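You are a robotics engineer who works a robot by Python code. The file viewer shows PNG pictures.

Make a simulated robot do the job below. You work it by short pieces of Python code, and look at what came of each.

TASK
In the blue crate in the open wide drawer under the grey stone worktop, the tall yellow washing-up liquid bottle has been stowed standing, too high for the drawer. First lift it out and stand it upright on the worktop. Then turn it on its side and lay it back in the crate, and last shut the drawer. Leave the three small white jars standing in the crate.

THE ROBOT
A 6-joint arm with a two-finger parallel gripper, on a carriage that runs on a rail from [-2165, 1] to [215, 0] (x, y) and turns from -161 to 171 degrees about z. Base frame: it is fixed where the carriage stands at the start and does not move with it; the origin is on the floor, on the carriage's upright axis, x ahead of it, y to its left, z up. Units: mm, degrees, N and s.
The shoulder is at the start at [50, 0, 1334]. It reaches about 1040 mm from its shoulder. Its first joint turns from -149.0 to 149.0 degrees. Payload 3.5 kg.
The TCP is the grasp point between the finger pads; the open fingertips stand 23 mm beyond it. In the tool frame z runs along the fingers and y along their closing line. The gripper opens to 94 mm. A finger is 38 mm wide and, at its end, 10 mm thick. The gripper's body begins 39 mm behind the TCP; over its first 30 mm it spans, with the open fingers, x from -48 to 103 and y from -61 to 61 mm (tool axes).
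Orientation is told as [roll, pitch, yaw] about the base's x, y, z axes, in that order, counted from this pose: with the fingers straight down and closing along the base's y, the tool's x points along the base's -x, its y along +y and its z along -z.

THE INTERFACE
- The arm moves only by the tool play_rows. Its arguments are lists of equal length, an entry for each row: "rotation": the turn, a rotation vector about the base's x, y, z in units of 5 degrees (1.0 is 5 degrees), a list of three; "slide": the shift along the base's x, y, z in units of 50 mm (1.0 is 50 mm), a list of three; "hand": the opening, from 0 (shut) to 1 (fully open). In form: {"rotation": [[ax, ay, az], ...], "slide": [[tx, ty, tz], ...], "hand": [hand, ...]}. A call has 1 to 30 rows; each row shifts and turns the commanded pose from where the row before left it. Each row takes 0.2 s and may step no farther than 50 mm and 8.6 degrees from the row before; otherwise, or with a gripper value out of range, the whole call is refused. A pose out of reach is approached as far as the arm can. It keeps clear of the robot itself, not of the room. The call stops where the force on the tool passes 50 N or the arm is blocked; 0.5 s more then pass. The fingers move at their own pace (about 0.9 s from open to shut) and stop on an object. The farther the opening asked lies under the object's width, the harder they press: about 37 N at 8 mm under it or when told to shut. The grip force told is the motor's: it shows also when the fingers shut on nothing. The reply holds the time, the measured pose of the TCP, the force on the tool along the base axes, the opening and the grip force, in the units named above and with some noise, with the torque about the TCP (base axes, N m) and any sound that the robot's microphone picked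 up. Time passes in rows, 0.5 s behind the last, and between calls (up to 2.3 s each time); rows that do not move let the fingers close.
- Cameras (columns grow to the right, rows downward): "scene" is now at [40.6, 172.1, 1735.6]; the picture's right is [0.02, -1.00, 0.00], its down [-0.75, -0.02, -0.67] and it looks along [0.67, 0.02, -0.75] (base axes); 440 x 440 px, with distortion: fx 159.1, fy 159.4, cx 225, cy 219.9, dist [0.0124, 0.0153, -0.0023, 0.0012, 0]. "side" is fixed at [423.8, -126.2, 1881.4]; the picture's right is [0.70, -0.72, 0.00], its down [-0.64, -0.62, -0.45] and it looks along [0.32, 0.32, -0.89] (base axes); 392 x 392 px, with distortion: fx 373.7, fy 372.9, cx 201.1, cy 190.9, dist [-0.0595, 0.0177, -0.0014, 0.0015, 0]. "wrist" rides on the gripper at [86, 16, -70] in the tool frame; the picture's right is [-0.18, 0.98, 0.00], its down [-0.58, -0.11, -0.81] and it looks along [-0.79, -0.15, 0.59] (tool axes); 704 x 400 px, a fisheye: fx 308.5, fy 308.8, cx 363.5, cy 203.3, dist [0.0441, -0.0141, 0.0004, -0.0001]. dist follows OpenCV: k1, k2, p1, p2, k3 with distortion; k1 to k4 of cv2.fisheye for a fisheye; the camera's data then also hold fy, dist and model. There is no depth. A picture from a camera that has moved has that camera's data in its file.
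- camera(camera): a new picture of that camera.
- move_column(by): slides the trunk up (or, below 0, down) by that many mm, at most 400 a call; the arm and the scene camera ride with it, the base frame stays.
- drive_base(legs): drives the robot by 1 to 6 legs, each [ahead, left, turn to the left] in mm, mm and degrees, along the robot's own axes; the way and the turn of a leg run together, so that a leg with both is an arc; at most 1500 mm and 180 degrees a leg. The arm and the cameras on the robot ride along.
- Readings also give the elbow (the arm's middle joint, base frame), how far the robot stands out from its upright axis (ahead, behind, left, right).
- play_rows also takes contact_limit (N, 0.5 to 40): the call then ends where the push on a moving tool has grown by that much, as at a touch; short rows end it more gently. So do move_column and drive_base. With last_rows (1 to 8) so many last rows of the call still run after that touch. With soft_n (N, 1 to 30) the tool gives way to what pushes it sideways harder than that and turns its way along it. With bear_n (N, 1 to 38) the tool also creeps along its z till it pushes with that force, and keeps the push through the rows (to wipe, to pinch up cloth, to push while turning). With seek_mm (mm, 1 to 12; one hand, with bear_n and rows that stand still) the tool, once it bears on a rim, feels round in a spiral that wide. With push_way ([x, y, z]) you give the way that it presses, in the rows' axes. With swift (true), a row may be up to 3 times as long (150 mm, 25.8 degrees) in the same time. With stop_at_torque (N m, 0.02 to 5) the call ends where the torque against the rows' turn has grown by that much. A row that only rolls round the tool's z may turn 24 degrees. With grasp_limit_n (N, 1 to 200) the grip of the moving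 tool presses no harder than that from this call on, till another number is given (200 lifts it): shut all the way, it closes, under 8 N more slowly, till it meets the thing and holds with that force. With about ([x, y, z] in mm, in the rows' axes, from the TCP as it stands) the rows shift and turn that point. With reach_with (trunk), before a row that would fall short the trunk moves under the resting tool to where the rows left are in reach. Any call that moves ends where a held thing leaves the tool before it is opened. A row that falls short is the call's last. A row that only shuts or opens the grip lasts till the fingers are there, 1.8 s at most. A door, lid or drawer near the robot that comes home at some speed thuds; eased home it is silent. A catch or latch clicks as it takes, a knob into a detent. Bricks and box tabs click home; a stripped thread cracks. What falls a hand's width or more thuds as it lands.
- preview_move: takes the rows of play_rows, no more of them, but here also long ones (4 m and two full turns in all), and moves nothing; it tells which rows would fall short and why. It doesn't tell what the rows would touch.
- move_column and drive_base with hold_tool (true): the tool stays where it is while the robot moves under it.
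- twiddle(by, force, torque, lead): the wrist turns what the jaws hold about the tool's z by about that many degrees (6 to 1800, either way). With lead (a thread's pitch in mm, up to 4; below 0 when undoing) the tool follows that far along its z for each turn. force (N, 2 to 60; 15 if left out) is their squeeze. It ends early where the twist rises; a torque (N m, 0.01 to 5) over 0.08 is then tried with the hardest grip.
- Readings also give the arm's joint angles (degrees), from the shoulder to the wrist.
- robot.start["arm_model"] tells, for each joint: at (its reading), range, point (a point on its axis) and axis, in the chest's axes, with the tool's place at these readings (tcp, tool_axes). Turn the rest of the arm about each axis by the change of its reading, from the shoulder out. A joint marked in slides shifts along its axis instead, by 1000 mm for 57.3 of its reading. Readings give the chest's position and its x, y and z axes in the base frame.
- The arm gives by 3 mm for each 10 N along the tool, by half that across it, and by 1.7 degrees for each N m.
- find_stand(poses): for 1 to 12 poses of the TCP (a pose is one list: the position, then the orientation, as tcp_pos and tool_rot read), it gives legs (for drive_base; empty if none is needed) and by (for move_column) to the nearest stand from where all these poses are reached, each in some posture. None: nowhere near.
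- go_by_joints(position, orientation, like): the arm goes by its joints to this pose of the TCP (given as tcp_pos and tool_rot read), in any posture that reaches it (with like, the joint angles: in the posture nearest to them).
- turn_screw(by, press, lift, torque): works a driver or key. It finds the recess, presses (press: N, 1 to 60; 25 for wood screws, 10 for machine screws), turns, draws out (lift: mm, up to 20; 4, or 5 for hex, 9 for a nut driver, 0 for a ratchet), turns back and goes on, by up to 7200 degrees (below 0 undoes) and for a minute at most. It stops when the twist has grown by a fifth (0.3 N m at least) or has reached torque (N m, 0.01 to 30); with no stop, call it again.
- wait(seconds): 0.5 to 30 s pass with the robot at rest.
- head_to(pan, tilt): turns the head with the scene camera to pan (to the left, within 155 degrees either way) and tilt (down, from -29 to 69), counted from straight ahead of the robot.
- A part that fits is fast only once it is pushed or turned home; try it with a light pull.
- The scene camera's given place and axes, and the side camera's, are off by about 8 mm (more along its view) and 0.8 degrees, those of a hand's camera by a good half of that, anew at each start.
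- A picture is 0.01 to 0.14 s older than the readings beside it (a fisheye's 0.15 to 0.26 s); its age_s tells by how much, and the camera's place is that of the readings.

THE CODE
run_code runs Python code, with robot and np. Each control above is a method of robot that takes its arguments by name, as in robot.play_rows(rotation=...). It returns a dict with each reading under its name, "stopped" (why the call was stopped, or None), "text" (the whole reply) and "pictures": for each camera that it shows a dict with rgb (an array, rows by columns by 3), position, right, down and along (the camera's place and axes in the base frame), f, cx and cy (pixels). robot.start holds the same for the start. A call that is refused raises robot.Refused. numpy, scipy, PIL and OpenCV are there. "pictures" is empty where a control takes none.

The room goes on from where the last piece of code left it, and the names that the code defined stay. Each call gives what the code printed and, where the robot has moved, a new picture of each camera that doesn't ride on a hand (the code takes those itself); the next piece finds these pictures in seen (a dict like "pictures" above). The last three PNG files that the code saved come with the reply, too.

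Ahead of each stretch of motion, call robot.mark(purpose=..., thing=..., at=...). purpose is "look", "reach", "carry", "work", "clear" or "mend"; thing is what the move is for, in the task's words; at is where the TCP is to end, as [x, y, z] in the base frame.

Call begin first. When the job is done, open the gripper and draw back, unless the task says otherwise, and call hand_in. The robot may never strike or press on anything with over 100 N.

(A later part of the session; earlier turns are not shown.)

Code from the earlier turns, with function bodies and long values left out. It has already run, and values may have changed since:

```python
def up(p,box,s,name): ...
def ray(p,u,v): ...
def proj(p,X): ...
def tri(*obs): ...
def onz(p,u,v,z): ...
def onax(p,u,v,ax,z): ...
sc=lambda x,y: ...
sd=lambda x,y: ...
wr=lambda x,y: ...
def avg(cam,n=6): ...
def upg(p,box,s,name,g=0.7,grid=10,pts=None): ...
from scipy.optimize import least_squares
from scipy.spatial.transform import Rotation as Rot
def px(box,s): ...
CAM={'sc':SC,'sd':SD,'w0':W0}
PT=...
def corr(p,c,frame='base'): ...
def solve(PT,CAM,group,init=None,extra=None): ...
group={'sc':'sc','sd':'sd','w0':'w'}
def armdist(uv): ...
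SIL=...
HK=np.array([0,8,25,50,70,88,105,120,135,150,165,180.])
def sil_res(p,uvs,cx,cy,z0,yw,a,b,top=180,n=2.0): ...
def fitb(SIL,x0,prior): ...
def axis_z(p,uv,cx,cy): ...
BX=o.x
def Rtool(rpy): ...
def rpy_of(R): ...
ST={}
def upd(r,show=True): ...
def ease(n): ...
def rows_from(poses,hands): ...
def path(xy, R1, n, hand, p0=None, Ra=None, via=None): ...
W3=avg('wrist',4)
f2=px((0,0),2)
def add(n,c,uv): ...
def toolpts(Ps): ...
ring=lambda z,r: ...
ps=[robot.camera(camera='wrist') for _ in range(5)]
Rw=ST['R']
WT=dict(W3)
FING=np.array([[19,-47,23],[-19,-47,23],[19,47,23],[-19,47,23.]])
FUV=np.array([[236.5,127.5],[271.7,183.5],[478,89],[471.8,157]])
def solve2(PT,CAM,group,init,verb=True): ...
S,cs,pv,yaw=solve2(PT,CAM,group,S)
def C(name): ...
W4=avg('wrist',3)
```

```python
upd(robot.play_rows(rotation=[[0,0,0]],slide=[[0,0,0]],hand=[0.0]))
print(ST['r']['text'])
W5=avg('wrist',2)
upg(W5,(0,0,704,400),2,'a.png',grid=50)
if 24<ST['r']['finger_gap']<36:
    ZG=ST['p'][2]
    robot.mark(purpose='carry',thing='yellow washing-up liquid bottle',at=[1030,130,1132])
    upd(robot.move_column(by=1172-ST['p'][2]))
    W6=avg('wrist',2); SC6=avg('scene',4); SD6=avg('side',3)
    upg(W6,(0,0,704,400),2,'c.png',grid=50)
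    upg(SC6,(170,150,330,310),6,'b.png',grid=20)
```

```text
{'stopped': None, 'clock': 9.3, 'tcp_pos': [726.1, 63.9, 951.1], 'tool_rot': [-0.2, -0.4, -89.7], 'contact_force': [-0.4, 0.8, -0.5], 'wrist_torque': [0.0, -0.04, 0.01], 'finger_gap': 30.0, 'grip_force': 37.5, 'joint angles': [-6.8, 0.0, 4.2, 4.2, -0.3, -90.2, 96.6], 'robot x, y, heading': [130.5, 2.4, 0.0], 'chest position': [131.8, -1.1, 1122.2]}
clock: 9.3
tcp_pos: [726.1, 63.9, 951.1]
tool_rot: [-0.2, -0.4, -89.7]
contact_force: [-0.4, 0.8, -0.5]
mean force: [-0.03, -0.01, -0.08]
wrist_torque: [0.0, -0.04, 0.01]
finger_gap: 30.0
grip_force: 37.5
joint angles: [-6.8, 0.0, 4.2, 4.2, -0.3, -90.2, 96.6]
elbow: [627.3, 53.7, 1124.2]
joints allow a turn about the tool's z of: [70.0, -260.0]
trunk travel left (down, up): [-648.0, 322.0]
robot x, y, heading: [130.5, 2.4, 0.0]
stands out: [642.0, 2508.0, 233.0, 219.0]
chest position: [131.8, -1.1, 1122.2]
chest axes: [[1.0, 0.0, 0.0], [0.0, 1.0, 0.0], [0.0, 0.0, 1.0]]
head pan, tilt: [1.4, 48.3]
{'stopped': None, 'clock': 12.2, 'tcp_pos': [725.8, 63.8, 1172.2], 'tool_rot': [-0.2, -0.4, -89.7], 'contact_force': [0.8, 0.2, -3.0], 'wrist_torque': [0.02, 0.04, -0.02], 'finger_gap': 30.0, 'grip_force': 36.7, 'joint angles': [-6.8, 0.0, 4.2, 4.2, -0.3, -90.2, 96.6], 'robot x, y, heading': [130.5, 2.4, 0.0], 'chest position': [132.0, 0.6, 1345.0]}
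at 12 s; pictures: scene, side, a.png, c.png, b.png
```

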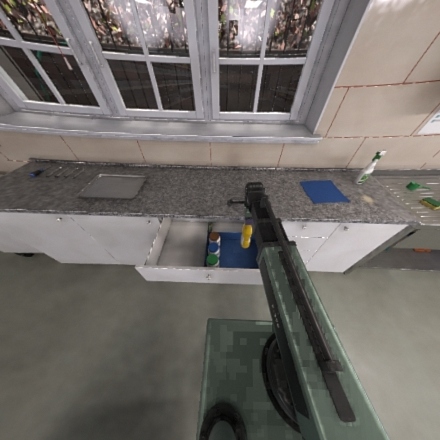

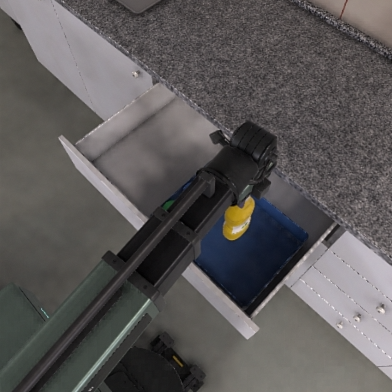

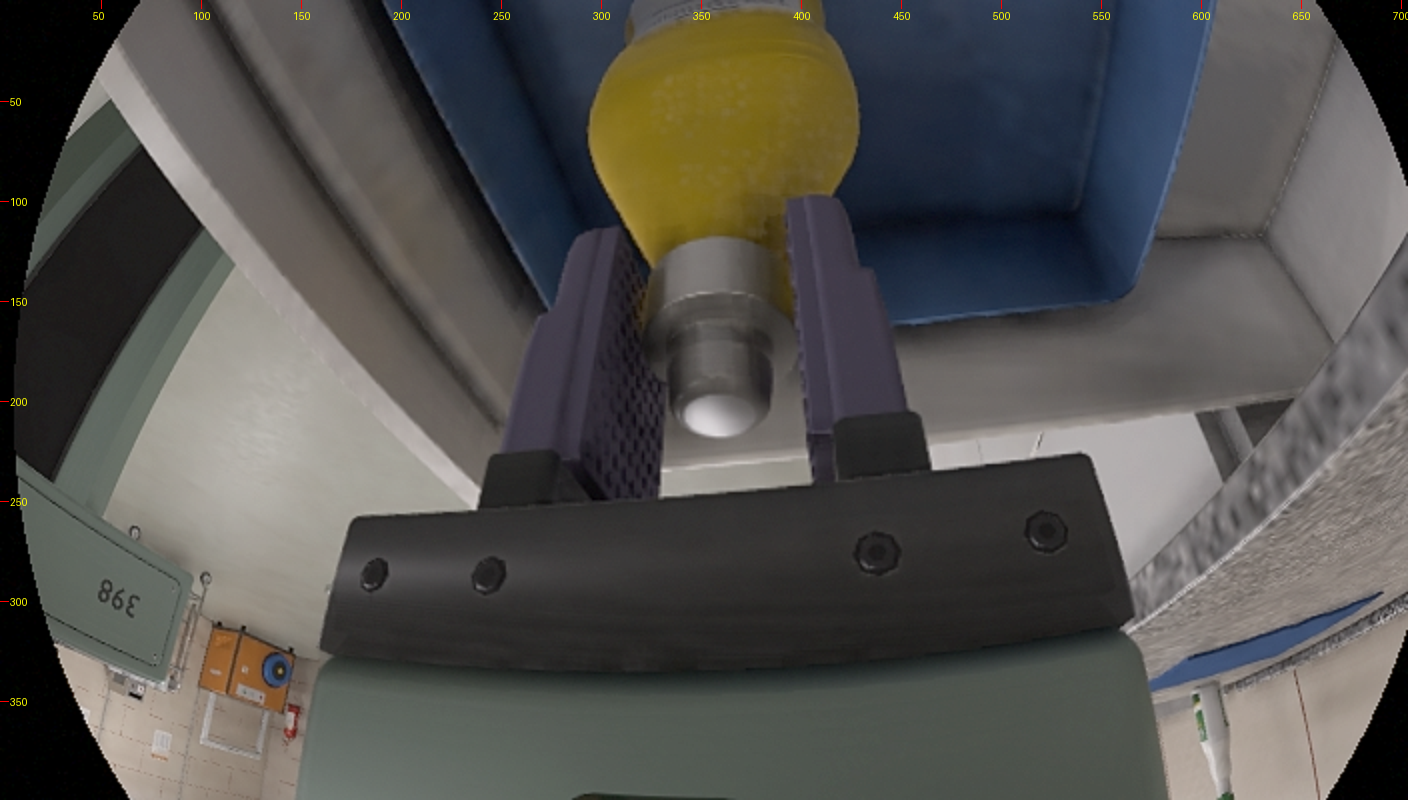

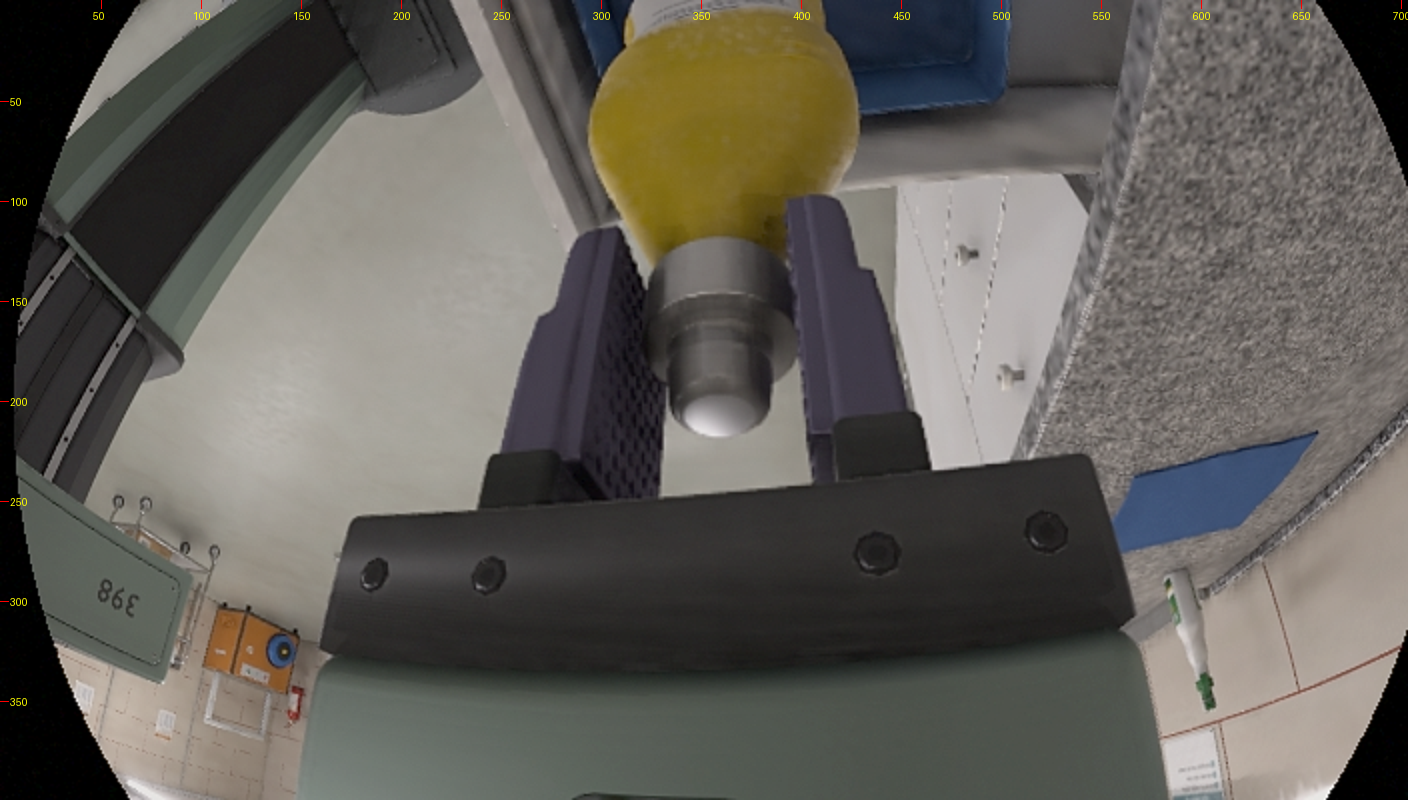

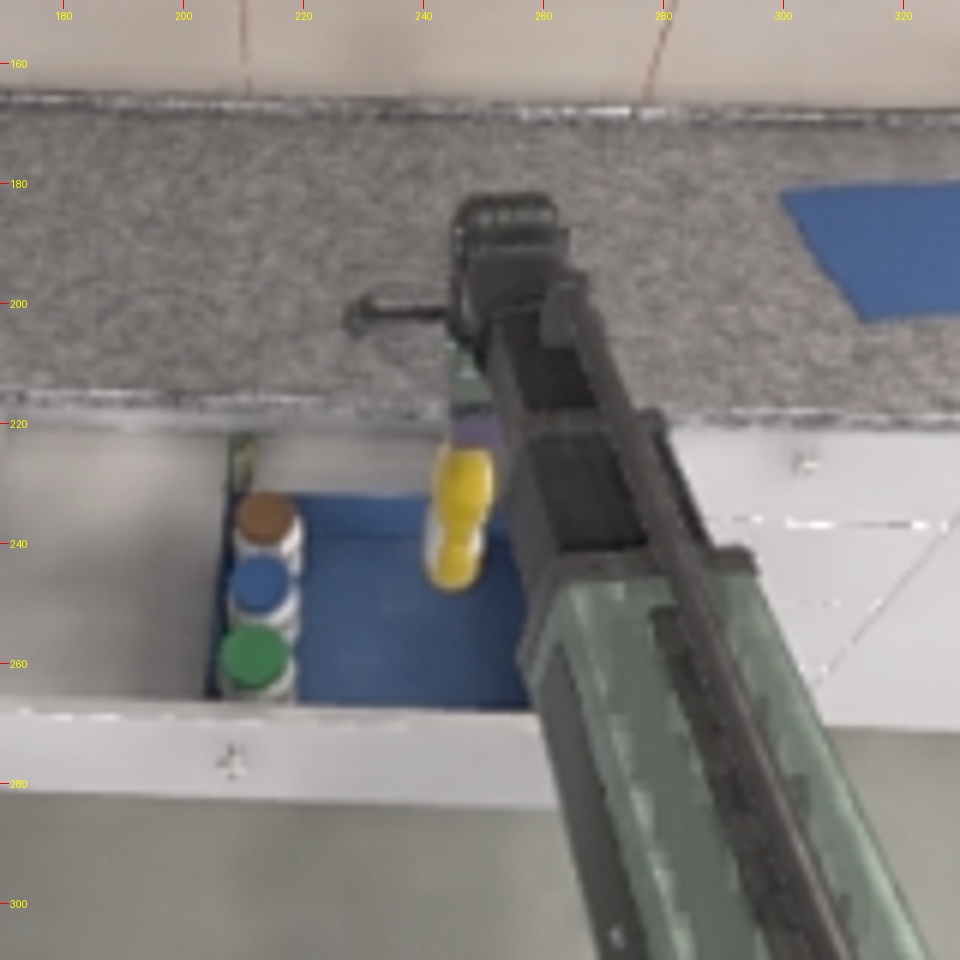

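```python
CAM.update(sc6=SC6,sd6=SD6); group.update(sc6='sc',sd6='sd')
b6=px((170,150),6)
base=onax(C('sc6'),*b6(452,590),0,726-37); print('base front from scene',base)
del CAM['sd6'],group['sd6']
rows=path([1030,130],Rtool([0,0,-90]),12,0.0)
pv_=robot.preview_move(**rows); print(pv_['text'])
if base[2]>960 and 'every row' in pv_['text']:
    upd(robot.play_rows(**rows))
    W7=avg('wrist',2); SC7=avg('scene',4); SD7=avg('side',3)
    upg(W7,(0,0,704,400),2,'c.png',grid=50)
    upg(SC7,(170,130,300,260),7,'b.png',grid=20)
    upg(SD7,(200,20,392,220),5,'a.png',grid=20)
```

```text
base front from scene [689.   63.4 960.2]
every row is in reach
{'stopped': None, 'clock': 15.0, 'tcp_pos': [1029.8, 131.2, 1172.6], 'tool_rot': [0.2, 0.3, -89.8], 'contact_force': [-0.1, 0.0, -2.8], 'wrist_torque': [-0.01, 0.0, -0.01], 'finger_gap': 30.0, 'grip_force': 36.6, 'joint angles': [-8.7, 0.0, 13.1, 13.1, 0.2, -89.8, 98.6], 'robot x, y, heading': [130.5, 2.4, 0.0], 'chest position': [132.6, 1.2, 1345.0]}
at 15 s; pictures: scene, side, c.png, b.png, a.png
```

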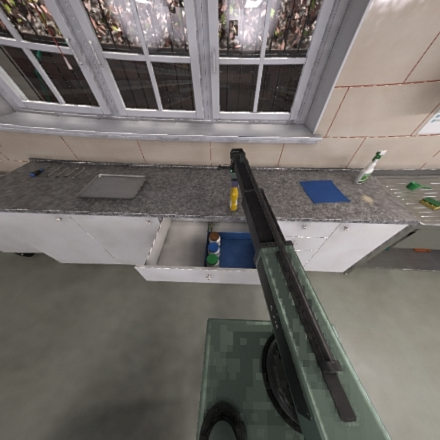

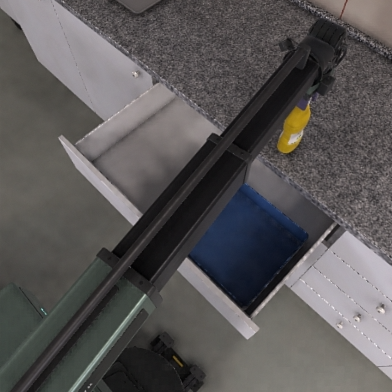

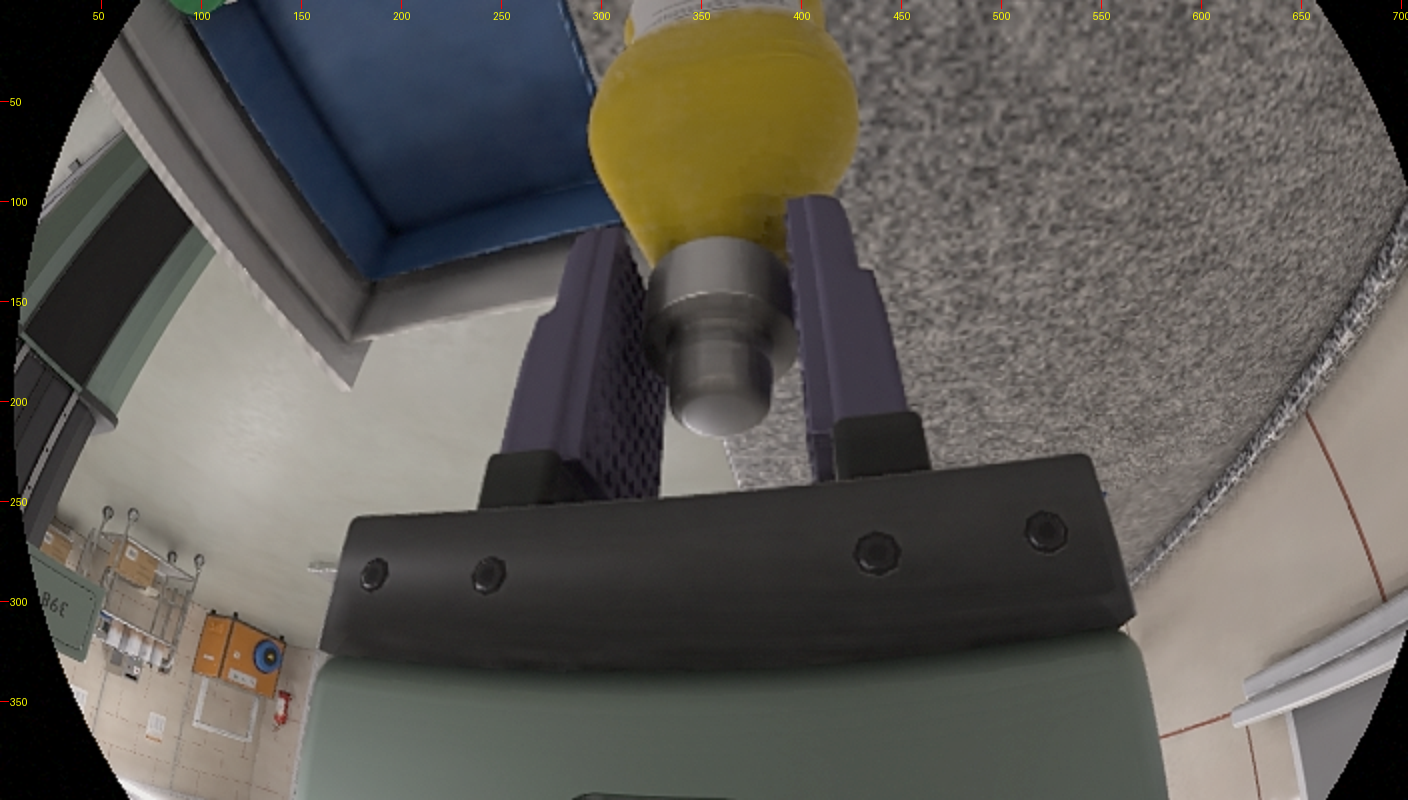

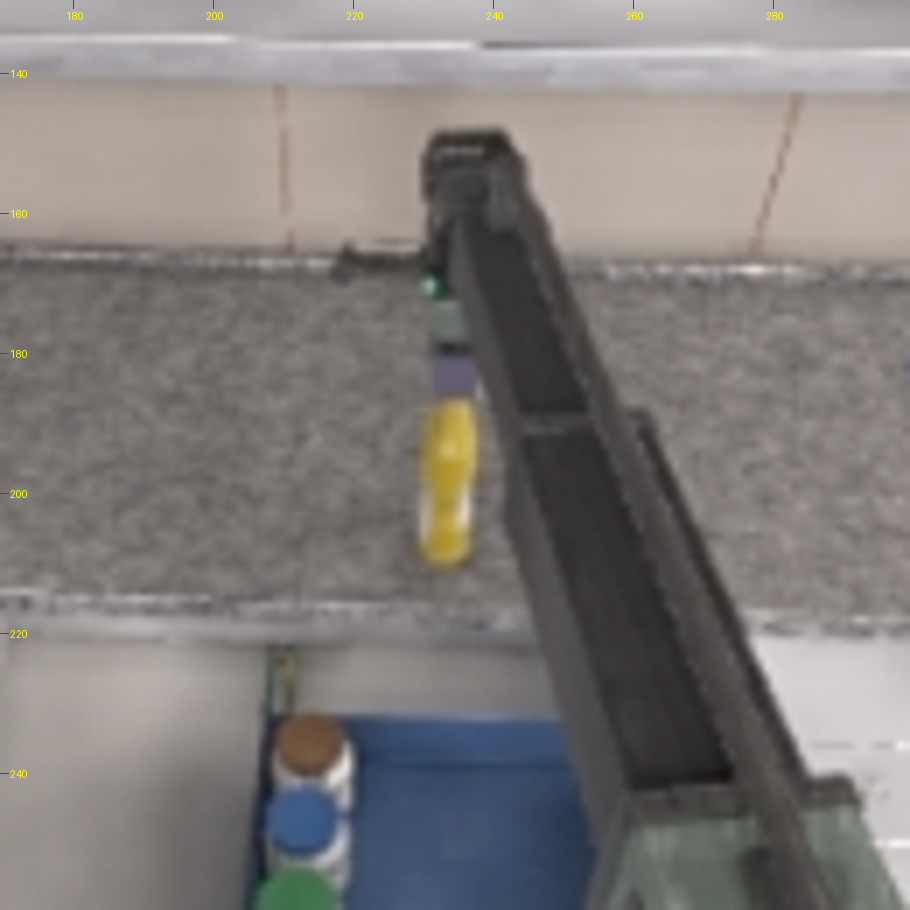

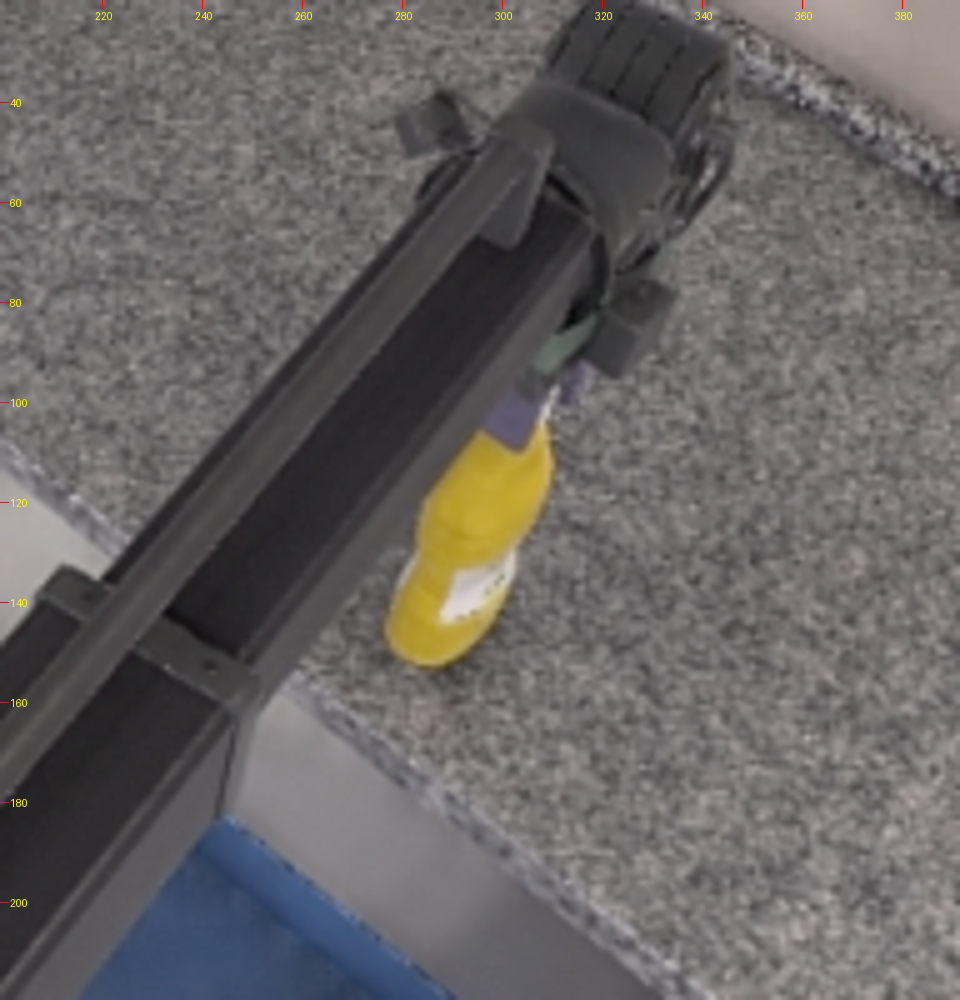

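```python
r=upd(robot.move_column(by=-60,contact_limit=3)); print(r['text'])
W8=avg('wrist',2); SD8=avg('side',3)
upg(W8,(0,0,704,400),2,'c.png',grid=50)
upg(SD8,(200,20,392,220),5,'a.png',grid=20)
```

```text
{'stopped': 'the force on the tool changed by as much as was asked; the commanded pose is now the measured one', 'clock': 17.2, 'tcp_pos': [1029.7, 129.3, 1155.3], 'tool_rot': [0.0, 0.2, -90.3], 'contact_force': [0.0, 0.2, -2.1], 'wrist_torque': [0.02, -0.02, 0.02], 'finger_gap': 29.8, 'grip_force': 37.4, 'joint angles': [-8.7, 0.0, 13.1, 13.1, 0.2, -89.9, 99.1], 'robot x, y, heading': [130.6, 2.4, 0.0], 'chest position': [131.8, -0.1, 1327.4]}
clock: 17.2
tcp_pos: [1029.7, 129.3, 1155.3]
tool_rot: [0.0, 0.2, -90.3]
contact_force: [0.0, 0.2, -2.1]
wrist_torque: [0.02, -0.02, 0.02]
finger_gap: 29.8
grip_force: 37.4
joint angles: [-8.7, 0.0, 13.1, 13.1, 0.2, -89.9, 99.1]
elbow: [932.7, 115.9, 1326.4]
trunk travel left (down, up): [-852.0, 118.0]
robot x, y, heading: [130.6, 2.4, 0.0]
stands out: [945.0, 2508.0, 246.0, 219.0]
chest position: [131.8, -0.1, 1327.4]
chest axes: [[1.0, -0.0001, 0.0003], [0.0001, 1.0, 0.0001], [-0.0003, -0.0001, 1.0]]
head pan, tilt: [1.4, 48.2]
stopped: the force on the tool changed by as much as was asked; the commanded pose is now the measured one
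at 17 s; pictures: scene, side, c.png, a.png
```

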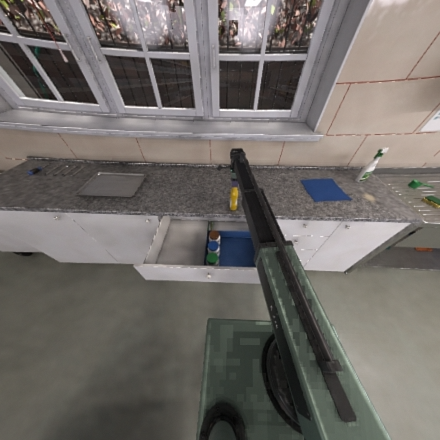

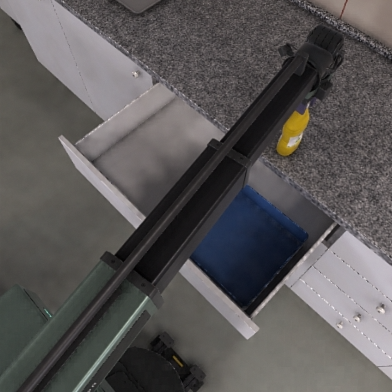

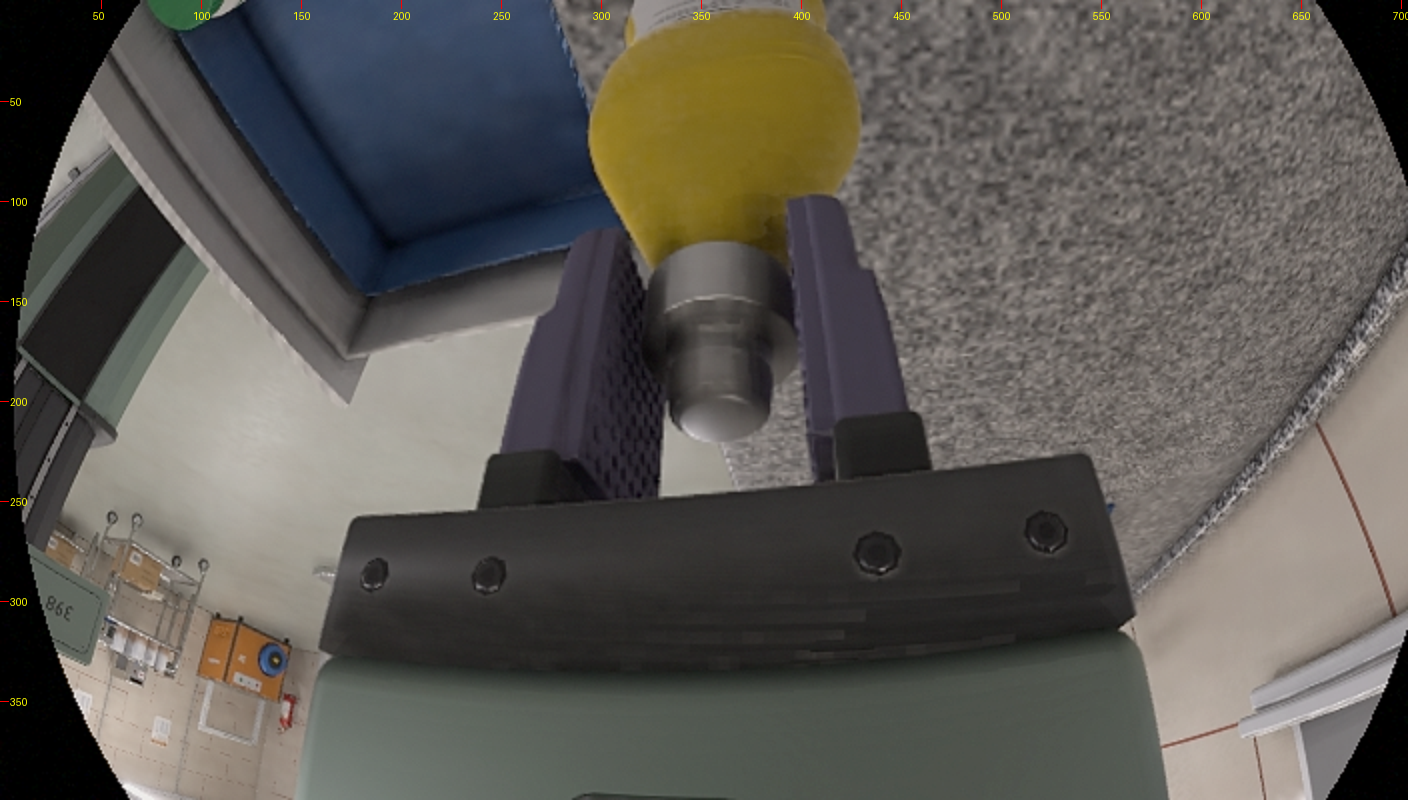

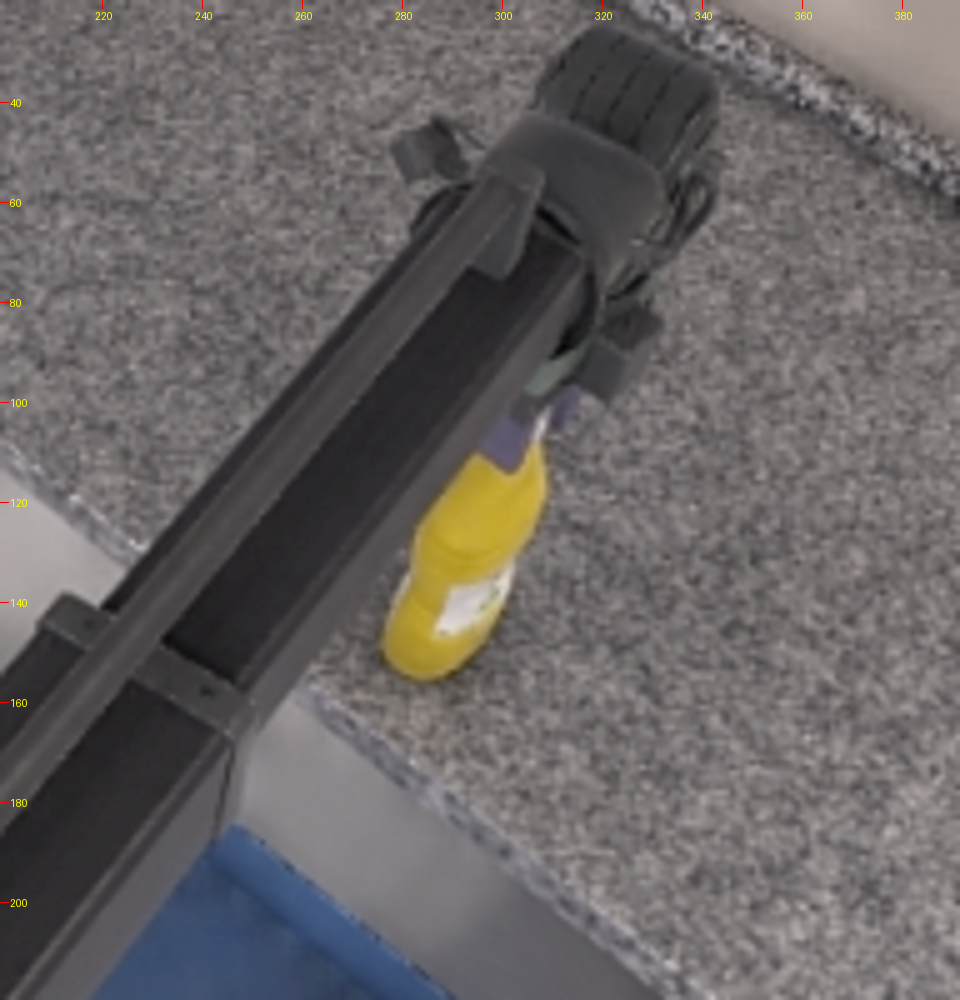

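```python
ZS=ST['p'][2]; PS=ST['p'].copy()
upg(SD8,(200,50,330,190),9,'a.png',grid=10,g=0.45)
upg(W8,(60,80,260,230),6,'b.png',grid=20,g=0.6)
upg(W7,(60,80,260,230),6,'c.png',grid=20,g=0.6)
```

```text
at 17 s; pictures: a.png, b.png, c.png
```

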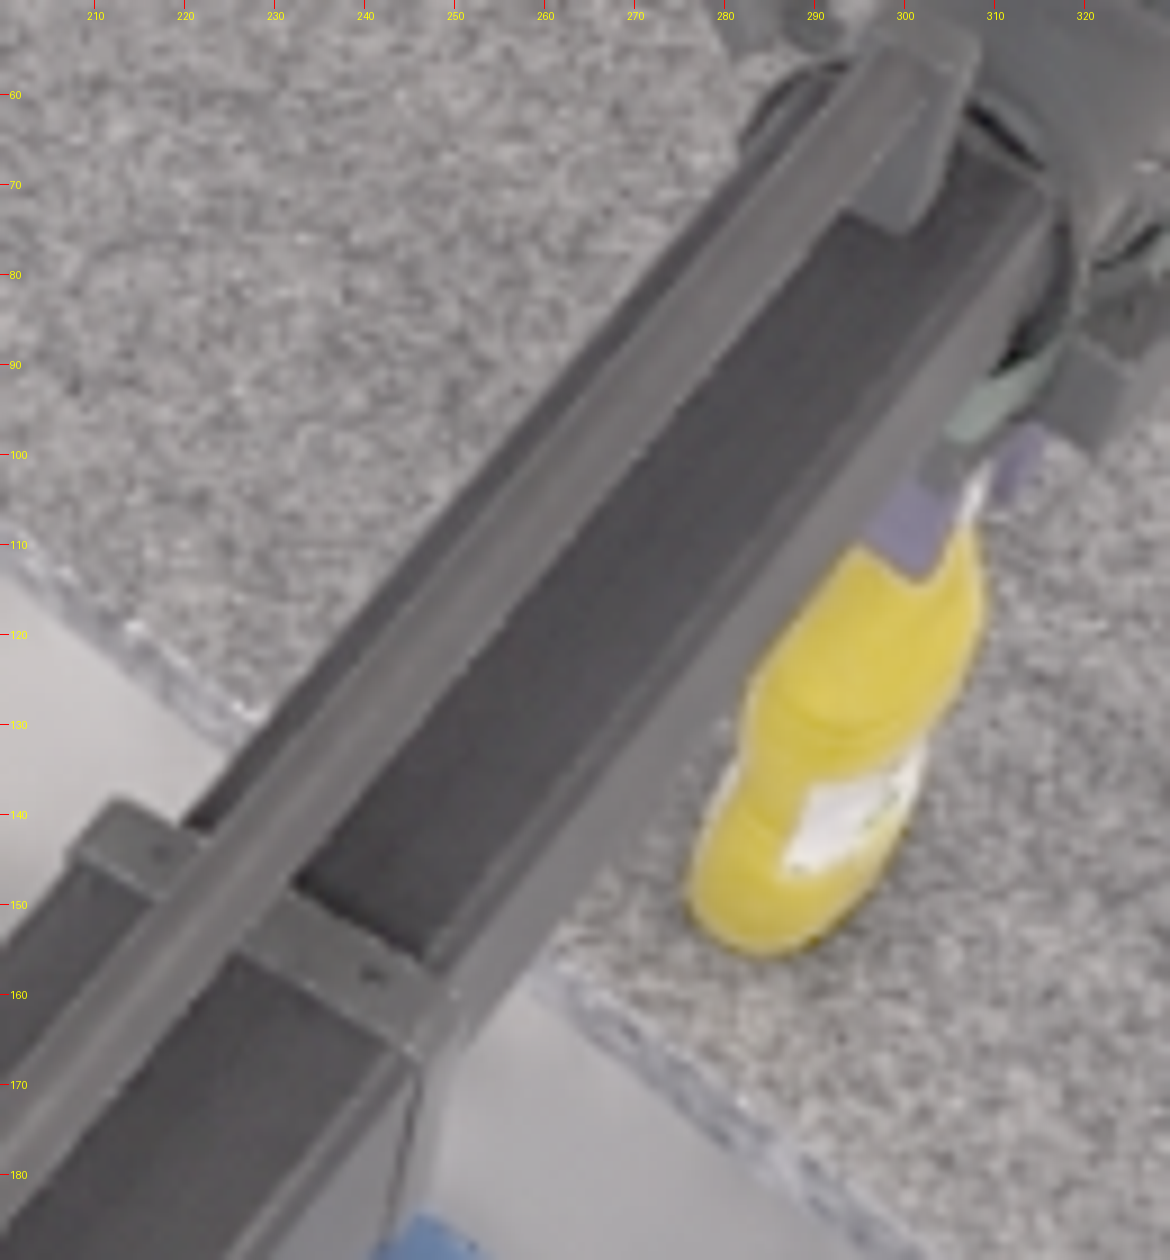

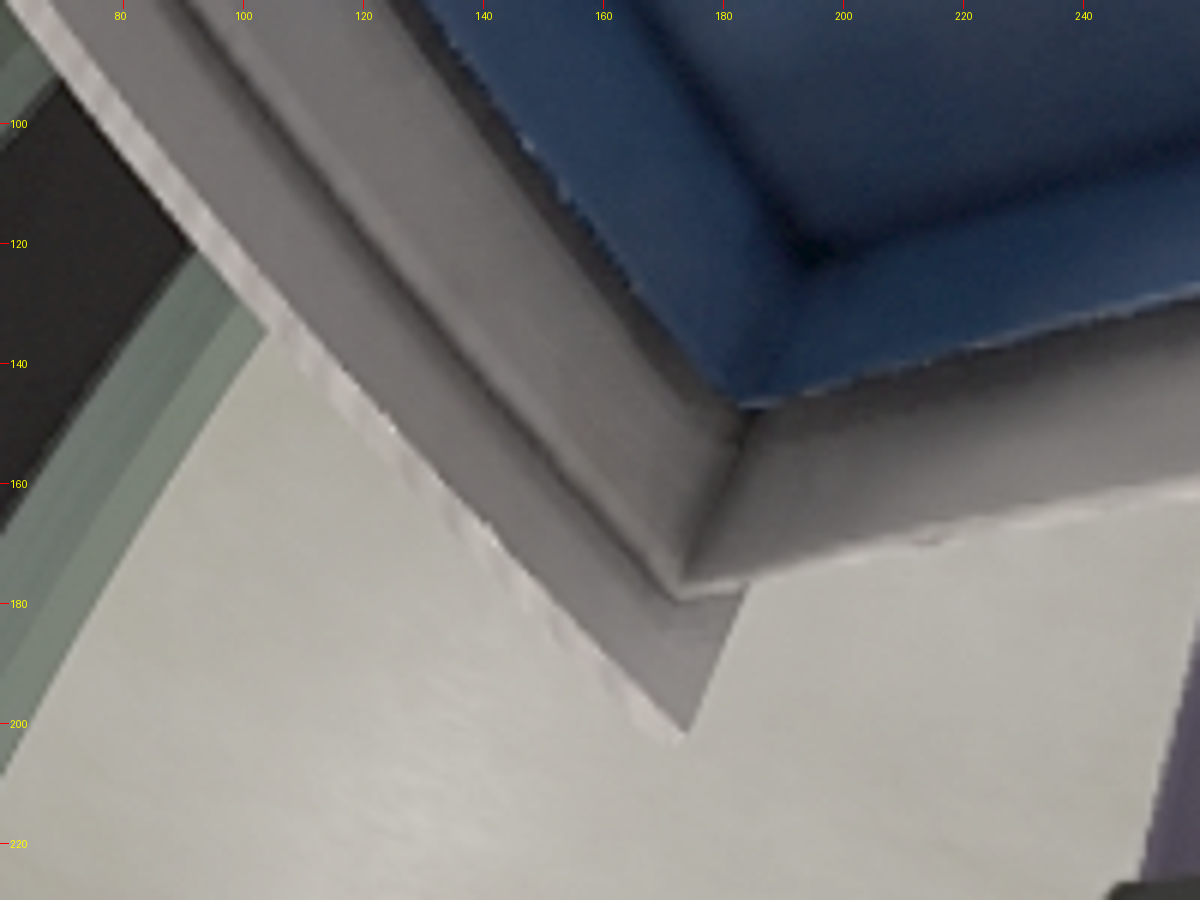

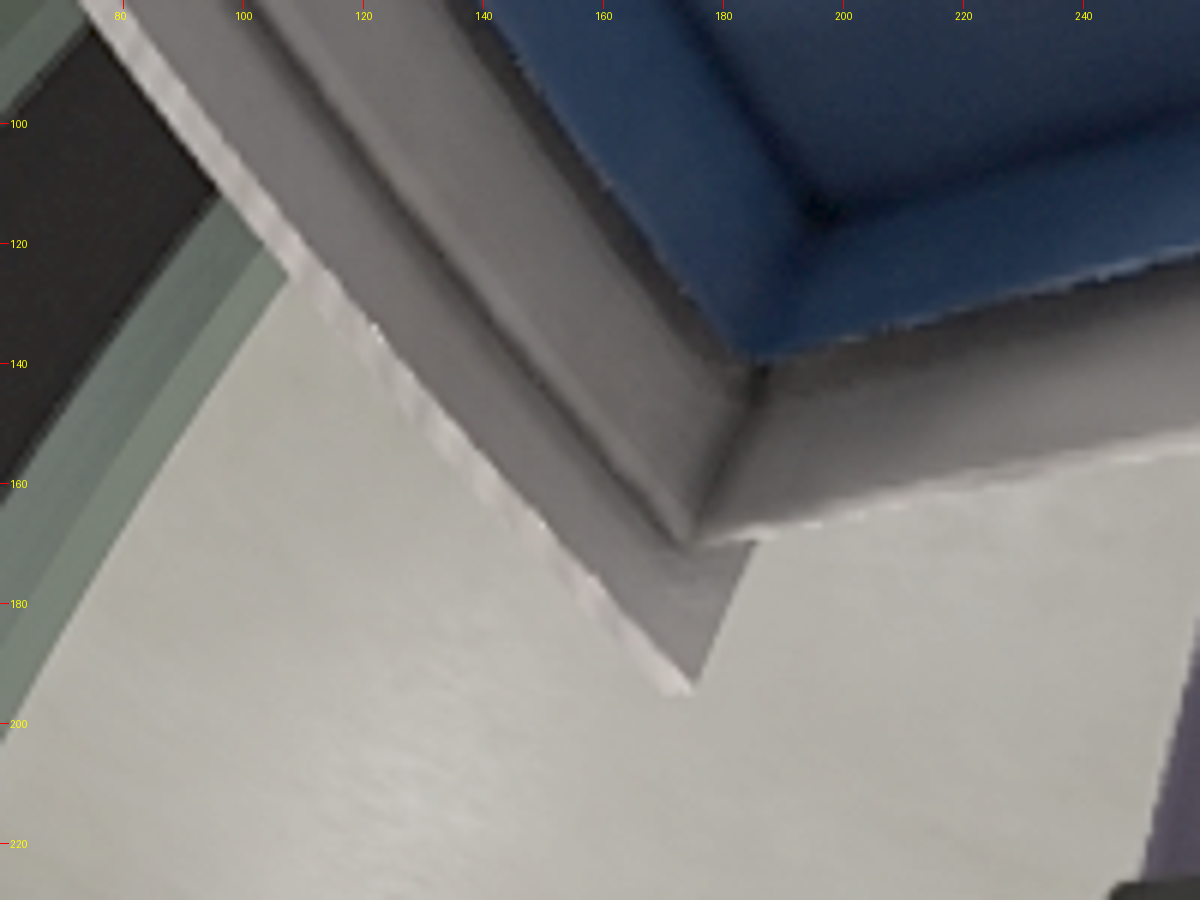

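```python
CAM.update(w7=W7,w8=W8,w5=W5); group.update(w7='w',w8='w',w5='w')
a8=px((60,80),6)
add('TRi','w8',a8(688,735)); add('TRi','w7',a8(696,688)); add('TR','w8',a8(660,742)); add('TR','w7',a8(668,696))
add('sideTop','w8',a8(680,600)); add('sideTop','w7',a8(690,548))
add('crNR','w8',a8(738,411)); add('crNR','w7',a8(752,366))
add('crNRb','w8',a8(808,262)); add('crNRb','w7',a8(820,222))
PT['ft1']=(('fx','t20','fzt'),{'w8':a8(130,160)}); PT['ft2']=(('fx','t21','fzt'),{'w5':f2(300,338)}); PT['ft3']=(('fx','t22','fzt'),{'w5':f2(130,128)})
PT['we15']=(('wx','t23','wz'),{'w5':f2(1400,305)}); PT['we16']=(('wx','t24','wz'),{'w5':f2(1145,622)})
PT['we17']=(('wx','t25','wz'),{'w8':f2(560,20)}); PT['we18']=(('wx','t26','wz'),{'w8':f2(732,470)})
add('dBR','w5',f2(1265,235))
add('cap','w4',px((270,60),6)(534,908))
for n in ('dBL',): PT.pop(n,None)
S,cs,pv,yaw=solve2(PT,CAM,group,S)
# arm section
J=ST['r']['joint angles']; ang=np.radians(-J[0]); u=np.array([np.cos(ang),np.sin(ang),0]); n=np.array([-np.sin(ang),np.cos(ang),0]); A0=ST['p']+[0,0,172]
a9=px((200,50),9)
def sect(uv,cam,A0,u,n):
    o,d=ray(cam,*uv); oy,oz=(o-A0)@n,(o-A0)[2]; dy,dz=d@n,d[2]
    return [(z,round(oy+dy*(z-oz)/dz,1),round((o+d*(z-oz)/dz-A0)@u)) for z in (40,30,0,-30,-40)]
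for nme,p in dict(left=(400,568),topR=(660,658),chamR=(680,680),silR=(860,548),silR2=(570,905),collarL=(118,797),collarR=(462,1000),flangeL=(742,150),flangeR=(1085,265)).items(): print(nme,sect(a9(*p),C('sd'),A0,u,n))
```

```text
green w0 [-0.3 -2.4]
crFRb w0 [-1.2  2.6]
dBR w0 [-0.3  2.5]
cap w1 [ 1.9 -1.2]
crFRb w1 [-1.9  1.1]
dfl4 w2 [-0.  -2.1]
crNRb w2 [ 1.2 -2.2]
crNRb w7 [-2.4  0.4]
crNRb w8 [-2.6  0.4]
we15 w5 [21.5  0.9]
we16 w5 [-0.9 -2. ]
fing [[0.6, -1.0], [1.4, 1.4], [-0.7, -0.4], [-0.7, 3.2]]
{'bx': 766.0, 'by': 260.7, 'crxf': 915.8, 'crxfb': 904.5, 'crxn': 619.6, 'crxnb': 631.1, 'cryl': 311.5, 'cryr': -81.8, 'cryrb': -68.2, 'crz': 811.4, 'crzb': 757.4, 'cx': 726.5, 'cy': 62.7, 'cz': 960.9, 'dxb': 1050.9, 'dyl': 624.7, 'dyr': -87.7, 'dzf': 763.9, 'fx': 577.0, 'fxi': 591.6, 'fyl': 685.7, 'fyr': -145.2, 'fzb': 710.5, 'fzt': 898.7, 'gx': 676.4, 'gy': 259.8, 'jz': 841.3, 'k1z': 837.1, 'k2z': 632.8, 'k3z': 430.9, 'k4z': 231.1, 'kcy': 759.8, 'kcz': 842.4, 'kdx': 557.7, 'kdy': 271.2, 'kdz': 836.8, 'kry': -699.8, 'kx': 956.7, 'ky': -402.4, 'rx': 855.9, 'ry': 259.9, 'sty': -118.0, 'stz': 859.7, 'u1z': 696.9, 'u2z': 490.0, 'u3z': 285.4, 'u4z': 99.6, 'ux': 976.4, 'uy': -152.7, 'wx': 956.4, 'wz': 935.3}
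{'sc': array([ -0.27, -13.64,   5.41,   0.16,   0.22,  -0.79]), 'sd': array([-6.76, -0.6 ,  2.28, -0.58, -0.43, -0.51]), 'w': array([ 1.87,  2.09,  1.  , -0.04,  0.03, -0.01])} 0.4 101.6120764632577
{'sc': [-0.0, -0.2, 0.4, 0.0, 0.0, -0.1], 'w0': [-0.3, 0.3, 0.4, -0.4, 0.1, 0.1], 'w1': [-0.8, -1.7, -5.9, 0.0, 0.1, -0.3], 'w2': [0.3, 0.0, 0.6, -0.1, -0.0, -0.1], 'w3': [0.0, -1.2, -0.3, 0.1, 0.1, 0.0], 'sc1': [-0.0, -0.0, -0.0, 0.0, -0.0, 0.0], 'sc3': [0.0, -0.1, -0.3, -0.0, 0.0, -0.0], 'w4': [0.3, -0.3, 0.0, 0.0, 0.0, -0.0], 'sc6': [-0.0, -0.0, -0.0, 0.0, 0.0, 0.0], 'w7': [-0.5, 0.1, -0.2, 0.0, -0.2, -0.1], 'w8': [0.3, -0.6, -0.2, 0.1, -0.1, 0.1], 'w5': [0.7, 2.5, -0.4, 0.1, -0.0, 0.5]}
left [(40, 26.5, -272), (30, 30.0, -265), (0, 40.6, -243), (-30, 51.2, -222), (-40, 54.7, -215)]
topR [(40, -24.5, -261), (30, -21.9, -254), (0, -14.3, -231), (-30, -6.7, -209), (-40, -4.2, -202)]
chamR [(40, -30.1, -263), (30, -27.7, -256), (0, -20.4, -234), (-30, -13.1, -212), (-40, -10.7, -204)]
silR [(40, -41.8, -216), (30, -39.6, -208), (0, -33.0, -183), (-30, -26.4, -158), (-40, -24.2, -150)]
silR2 [(40, -40.0, -318), (30, -37.7, -311), (0, -31.0, -292), (-30, -24.3, -273), (-40, -22.1, -267)]
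collarL [(40, 39.2, -347), (30, 43.0, -341), (0, 54.4, -324), (-30, 65.7, -306), (-40, 69.5, -301)]
collarR [(40, -35.1, -346), (30, -32.8, -340), (0, -25.8, -323), (-30, -18.8, -306), (-40, -16.5, -300)]
flangeL [(40, 29.0, -140), (30, 32.6, -130), (0, 43.3, -101), (-30, 54.1, -72), (-40, 57.7, -62)]
flangeR [(40, -42.7, -126), (30, -40.6, -116), (0, -34.0, -86), (-30, -27.5, -55), (-40, -25.3, -45)]
at 17 s; pictures: none, as the robot has not moved
```

```python
for n_,c in (('dBR','w0'),('dBR','w1'),('crFRb','w0'),('crFRb','w1'),('crFRb','sd')): PT[n_][1].pop(c,None)
PT.pop('we15')
add('crFRb','w5',f2(1078,218))
S,cs,pv,yaw=solve2(PT,CAM,group,S)
SIL['w5']=[f2(*p) for p in [(588,135),(597,95),(622,57),(603,190),(625,228),(858,120),(852,165),(848,75),(826,35),(625,35),(632,2),(822,5)]]
o=fitb(SIL,BX,(S['cx'],S['cy'],S['wz']-205,S['cz']-31))
print(o.cost,o.x[:5].round(1));print((HK*o.x[4]/180).round(0));print((2*o.x[5:17]).round(0));print((2*o.x[17:]).round(0))
BX=o.x
```

```text
green w0 [-0.3 -1.9]
we3 w0 [0.1 1.7]
crNR w7 [-1.9 -0.5]
fing [[0.5, -0.9], [1.3, 1.3], [-0.6, -0.5], [-0.7, 3.0]]
{'bx': 766.6, 'by': 259.9, 'crxf': 916.1, 'crxfb': 911.5, 'crxn': 621.1, 'crxnb': 626.9, 'cryl': 310.6, 'cryr': -82.1, 'cryrb': -78.8, 'crz': 813.5, 'crzb': 744.6, 'cx': 727.0, 'cy': 62.2, 'cz': 961.5, 'dxb': 1081.9, 'dyl': 644.2, 'dyr': -110.3, 'dzf': 734.0, 'fx': 578.3, 'fxi': 592.7, 'fyl': 685.5, 'fyr': -146.4, 'fzb': 711.0, 'fzt': 899.3, 'gx': 677.3, 'gy': 258.9, 'jz': 842.8, 'k1z': 837.4, 'k2z': 633.4, 'k3z': 431.7, 'k4z': 232.5, 'kcy': 760.5, 'kcz': 842.4, 'kdx': 559.0, 'kdy': 270.6, 'kdz': 837.0, 'kry': -700.9, 'kx': 958.4, 'ky': -402.2, 'rx': 856.2, 'ry': 259.4, 'sty': -119.6, 'stz': 860.2, 'u1z': 697.5, 'u2z': 491.3, 'u3z': 287.8, 'u4z': 102.7, 'ux': 977.9, 'uy': -152.4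, 'wx': 957.0, 'wz': 936.9}
{'sc': array([  0.52, -14.6 ,   4.75,   0.2 ,   0.22,  -0.69]), 'sd': array([-5.86, -0.03,  2.13, -0.5 , -0.4 , -0.46]), 'w': array([ 1.75,  1.68,  0.99, -0.24,  0.07,  0.06])} 0.3 55.73238977699226
{'sc': [-0.0, -0.2, 0.2, 0.0, 0.0, -0.1], 'w0': [-0.1, 0.5, 0.4, -0.2, 0.1, 0.1], 'w1': [-0.6, -1.5, -7.1, 0.1, 0.0, -0.3], 'w2': [0.3, 0.1, 0.4, -0.1, -0.0, 0.1], 'w3': [0.2, -0.6, -0.3, 0.1, 0.1, 0.0], 'sc1': [0.0, -0.0, 0.0, -0.0, -0.0, 0.0], 'sc3': [0.1, -0.1, -0.1, -0.0, 0.0, -0.0], 'w4': [0.7, 0.3, 0.0, -0.0, 0.0, -0.0], 'sc6': [0.0, -0.0, -0.0, 0.0, -0.0, -0.0], 'w7': [-0.3, 0.1, -0.2, 0.0, -0.1, -0.1], 'w8': [0.1, -0.5, -0.1, 0.1, -0.0, 0.1], 'w5': [-0.1, 0.1, -0.1, 0.0, -0.0, 0.0]}
47.907038208664964 [727.3  61.1 733.1  -7.4 195.4]
[  0.   9.  27.  54.  76.  96. 114. 130. 147. 163. 179. 195.]
[71. 78. 82. 77. 68. 72. 80. 78. 69. 54. 39. 25.]
[42. 51. 53. 54. 53. 54. 56. 56. 49. 41. 34. 29.]
at 17 s; pictures: none, as the robot has not moved
```

```python
def Rside(yw): return Rot.from_euler('z',yw,degrees=True).as_matrix()@Rot.from_euler('x',90,degrees=True).as_matrix()@Rtool([0,0,-90])
BP=np.array([1030.5,129.0]); YW=-6
R1=Rside(YW); pre=BP-80*R1[:2,2]
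rows=path(pre,R1,16,1.0)
pv_=robot.preview_move(**rows); print(pv_['text'])
P_=ST['p']+np.cumsum(np.array(rows['slide'])*50,0); print(P_.round(0)[::2])
if 'every row' in pv_['text']:
    robot.mark(purpose='clear',thing='yellow washing-up liquid bottle',at=P_[-1].round().tolist())
    rr={k:[v0]+rows[k] for k,v0 in (('rotation',[0,0,0]),('slide',[0,0,0]),('hand',1.0))}
    upd(robot.play_rows(**rr))
    W9=avg('wrist',3); SD9=avg('side',3); SC9=avg('scene',3)
    upg(W9,(0,0,704,400),2,'c.png',grid=50)
    upg(SD9,(220,40,392,240),5,'a.png',grid=20)
    upg(SC9,(190,130,320,260),7,'b.png',grid=20)
```

```text
every row is in reach
[[1029.  130. 1155.]
 [1029.  131. 1158.]
 [1028.  132. 1169.]
 [1027.  129. 1191.]
 [1026.  119. 1223.]
 [1025.  100. 1261.]
 [1023.   76. 1296.]
 [1022.   55. 1321.]]
{'stopped': None, 'clock': 22.1, 'tcp_pos': [1022.3, 50.2, 1325.9], 'tool_rot': [-73.4, 89.6, -169.7], 'contact_force': [0.8, -0.3, -0.5], 'wrist_torque': [-0.01, 0.0, 0.0], 'finger_gap': 93.6, 'grip_force': 0.0, 'joint angles': [8.4, 0.0, 12.3, 12.3, 89.9, -92.1, 90.2], 'robot x, y, heading': [130.5, 2.4, 0.0], 'chest position': [133.3, -0.2, 1327.2]}
at 22 s; pictures: scene, side, c.png, a.png, b.png
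```

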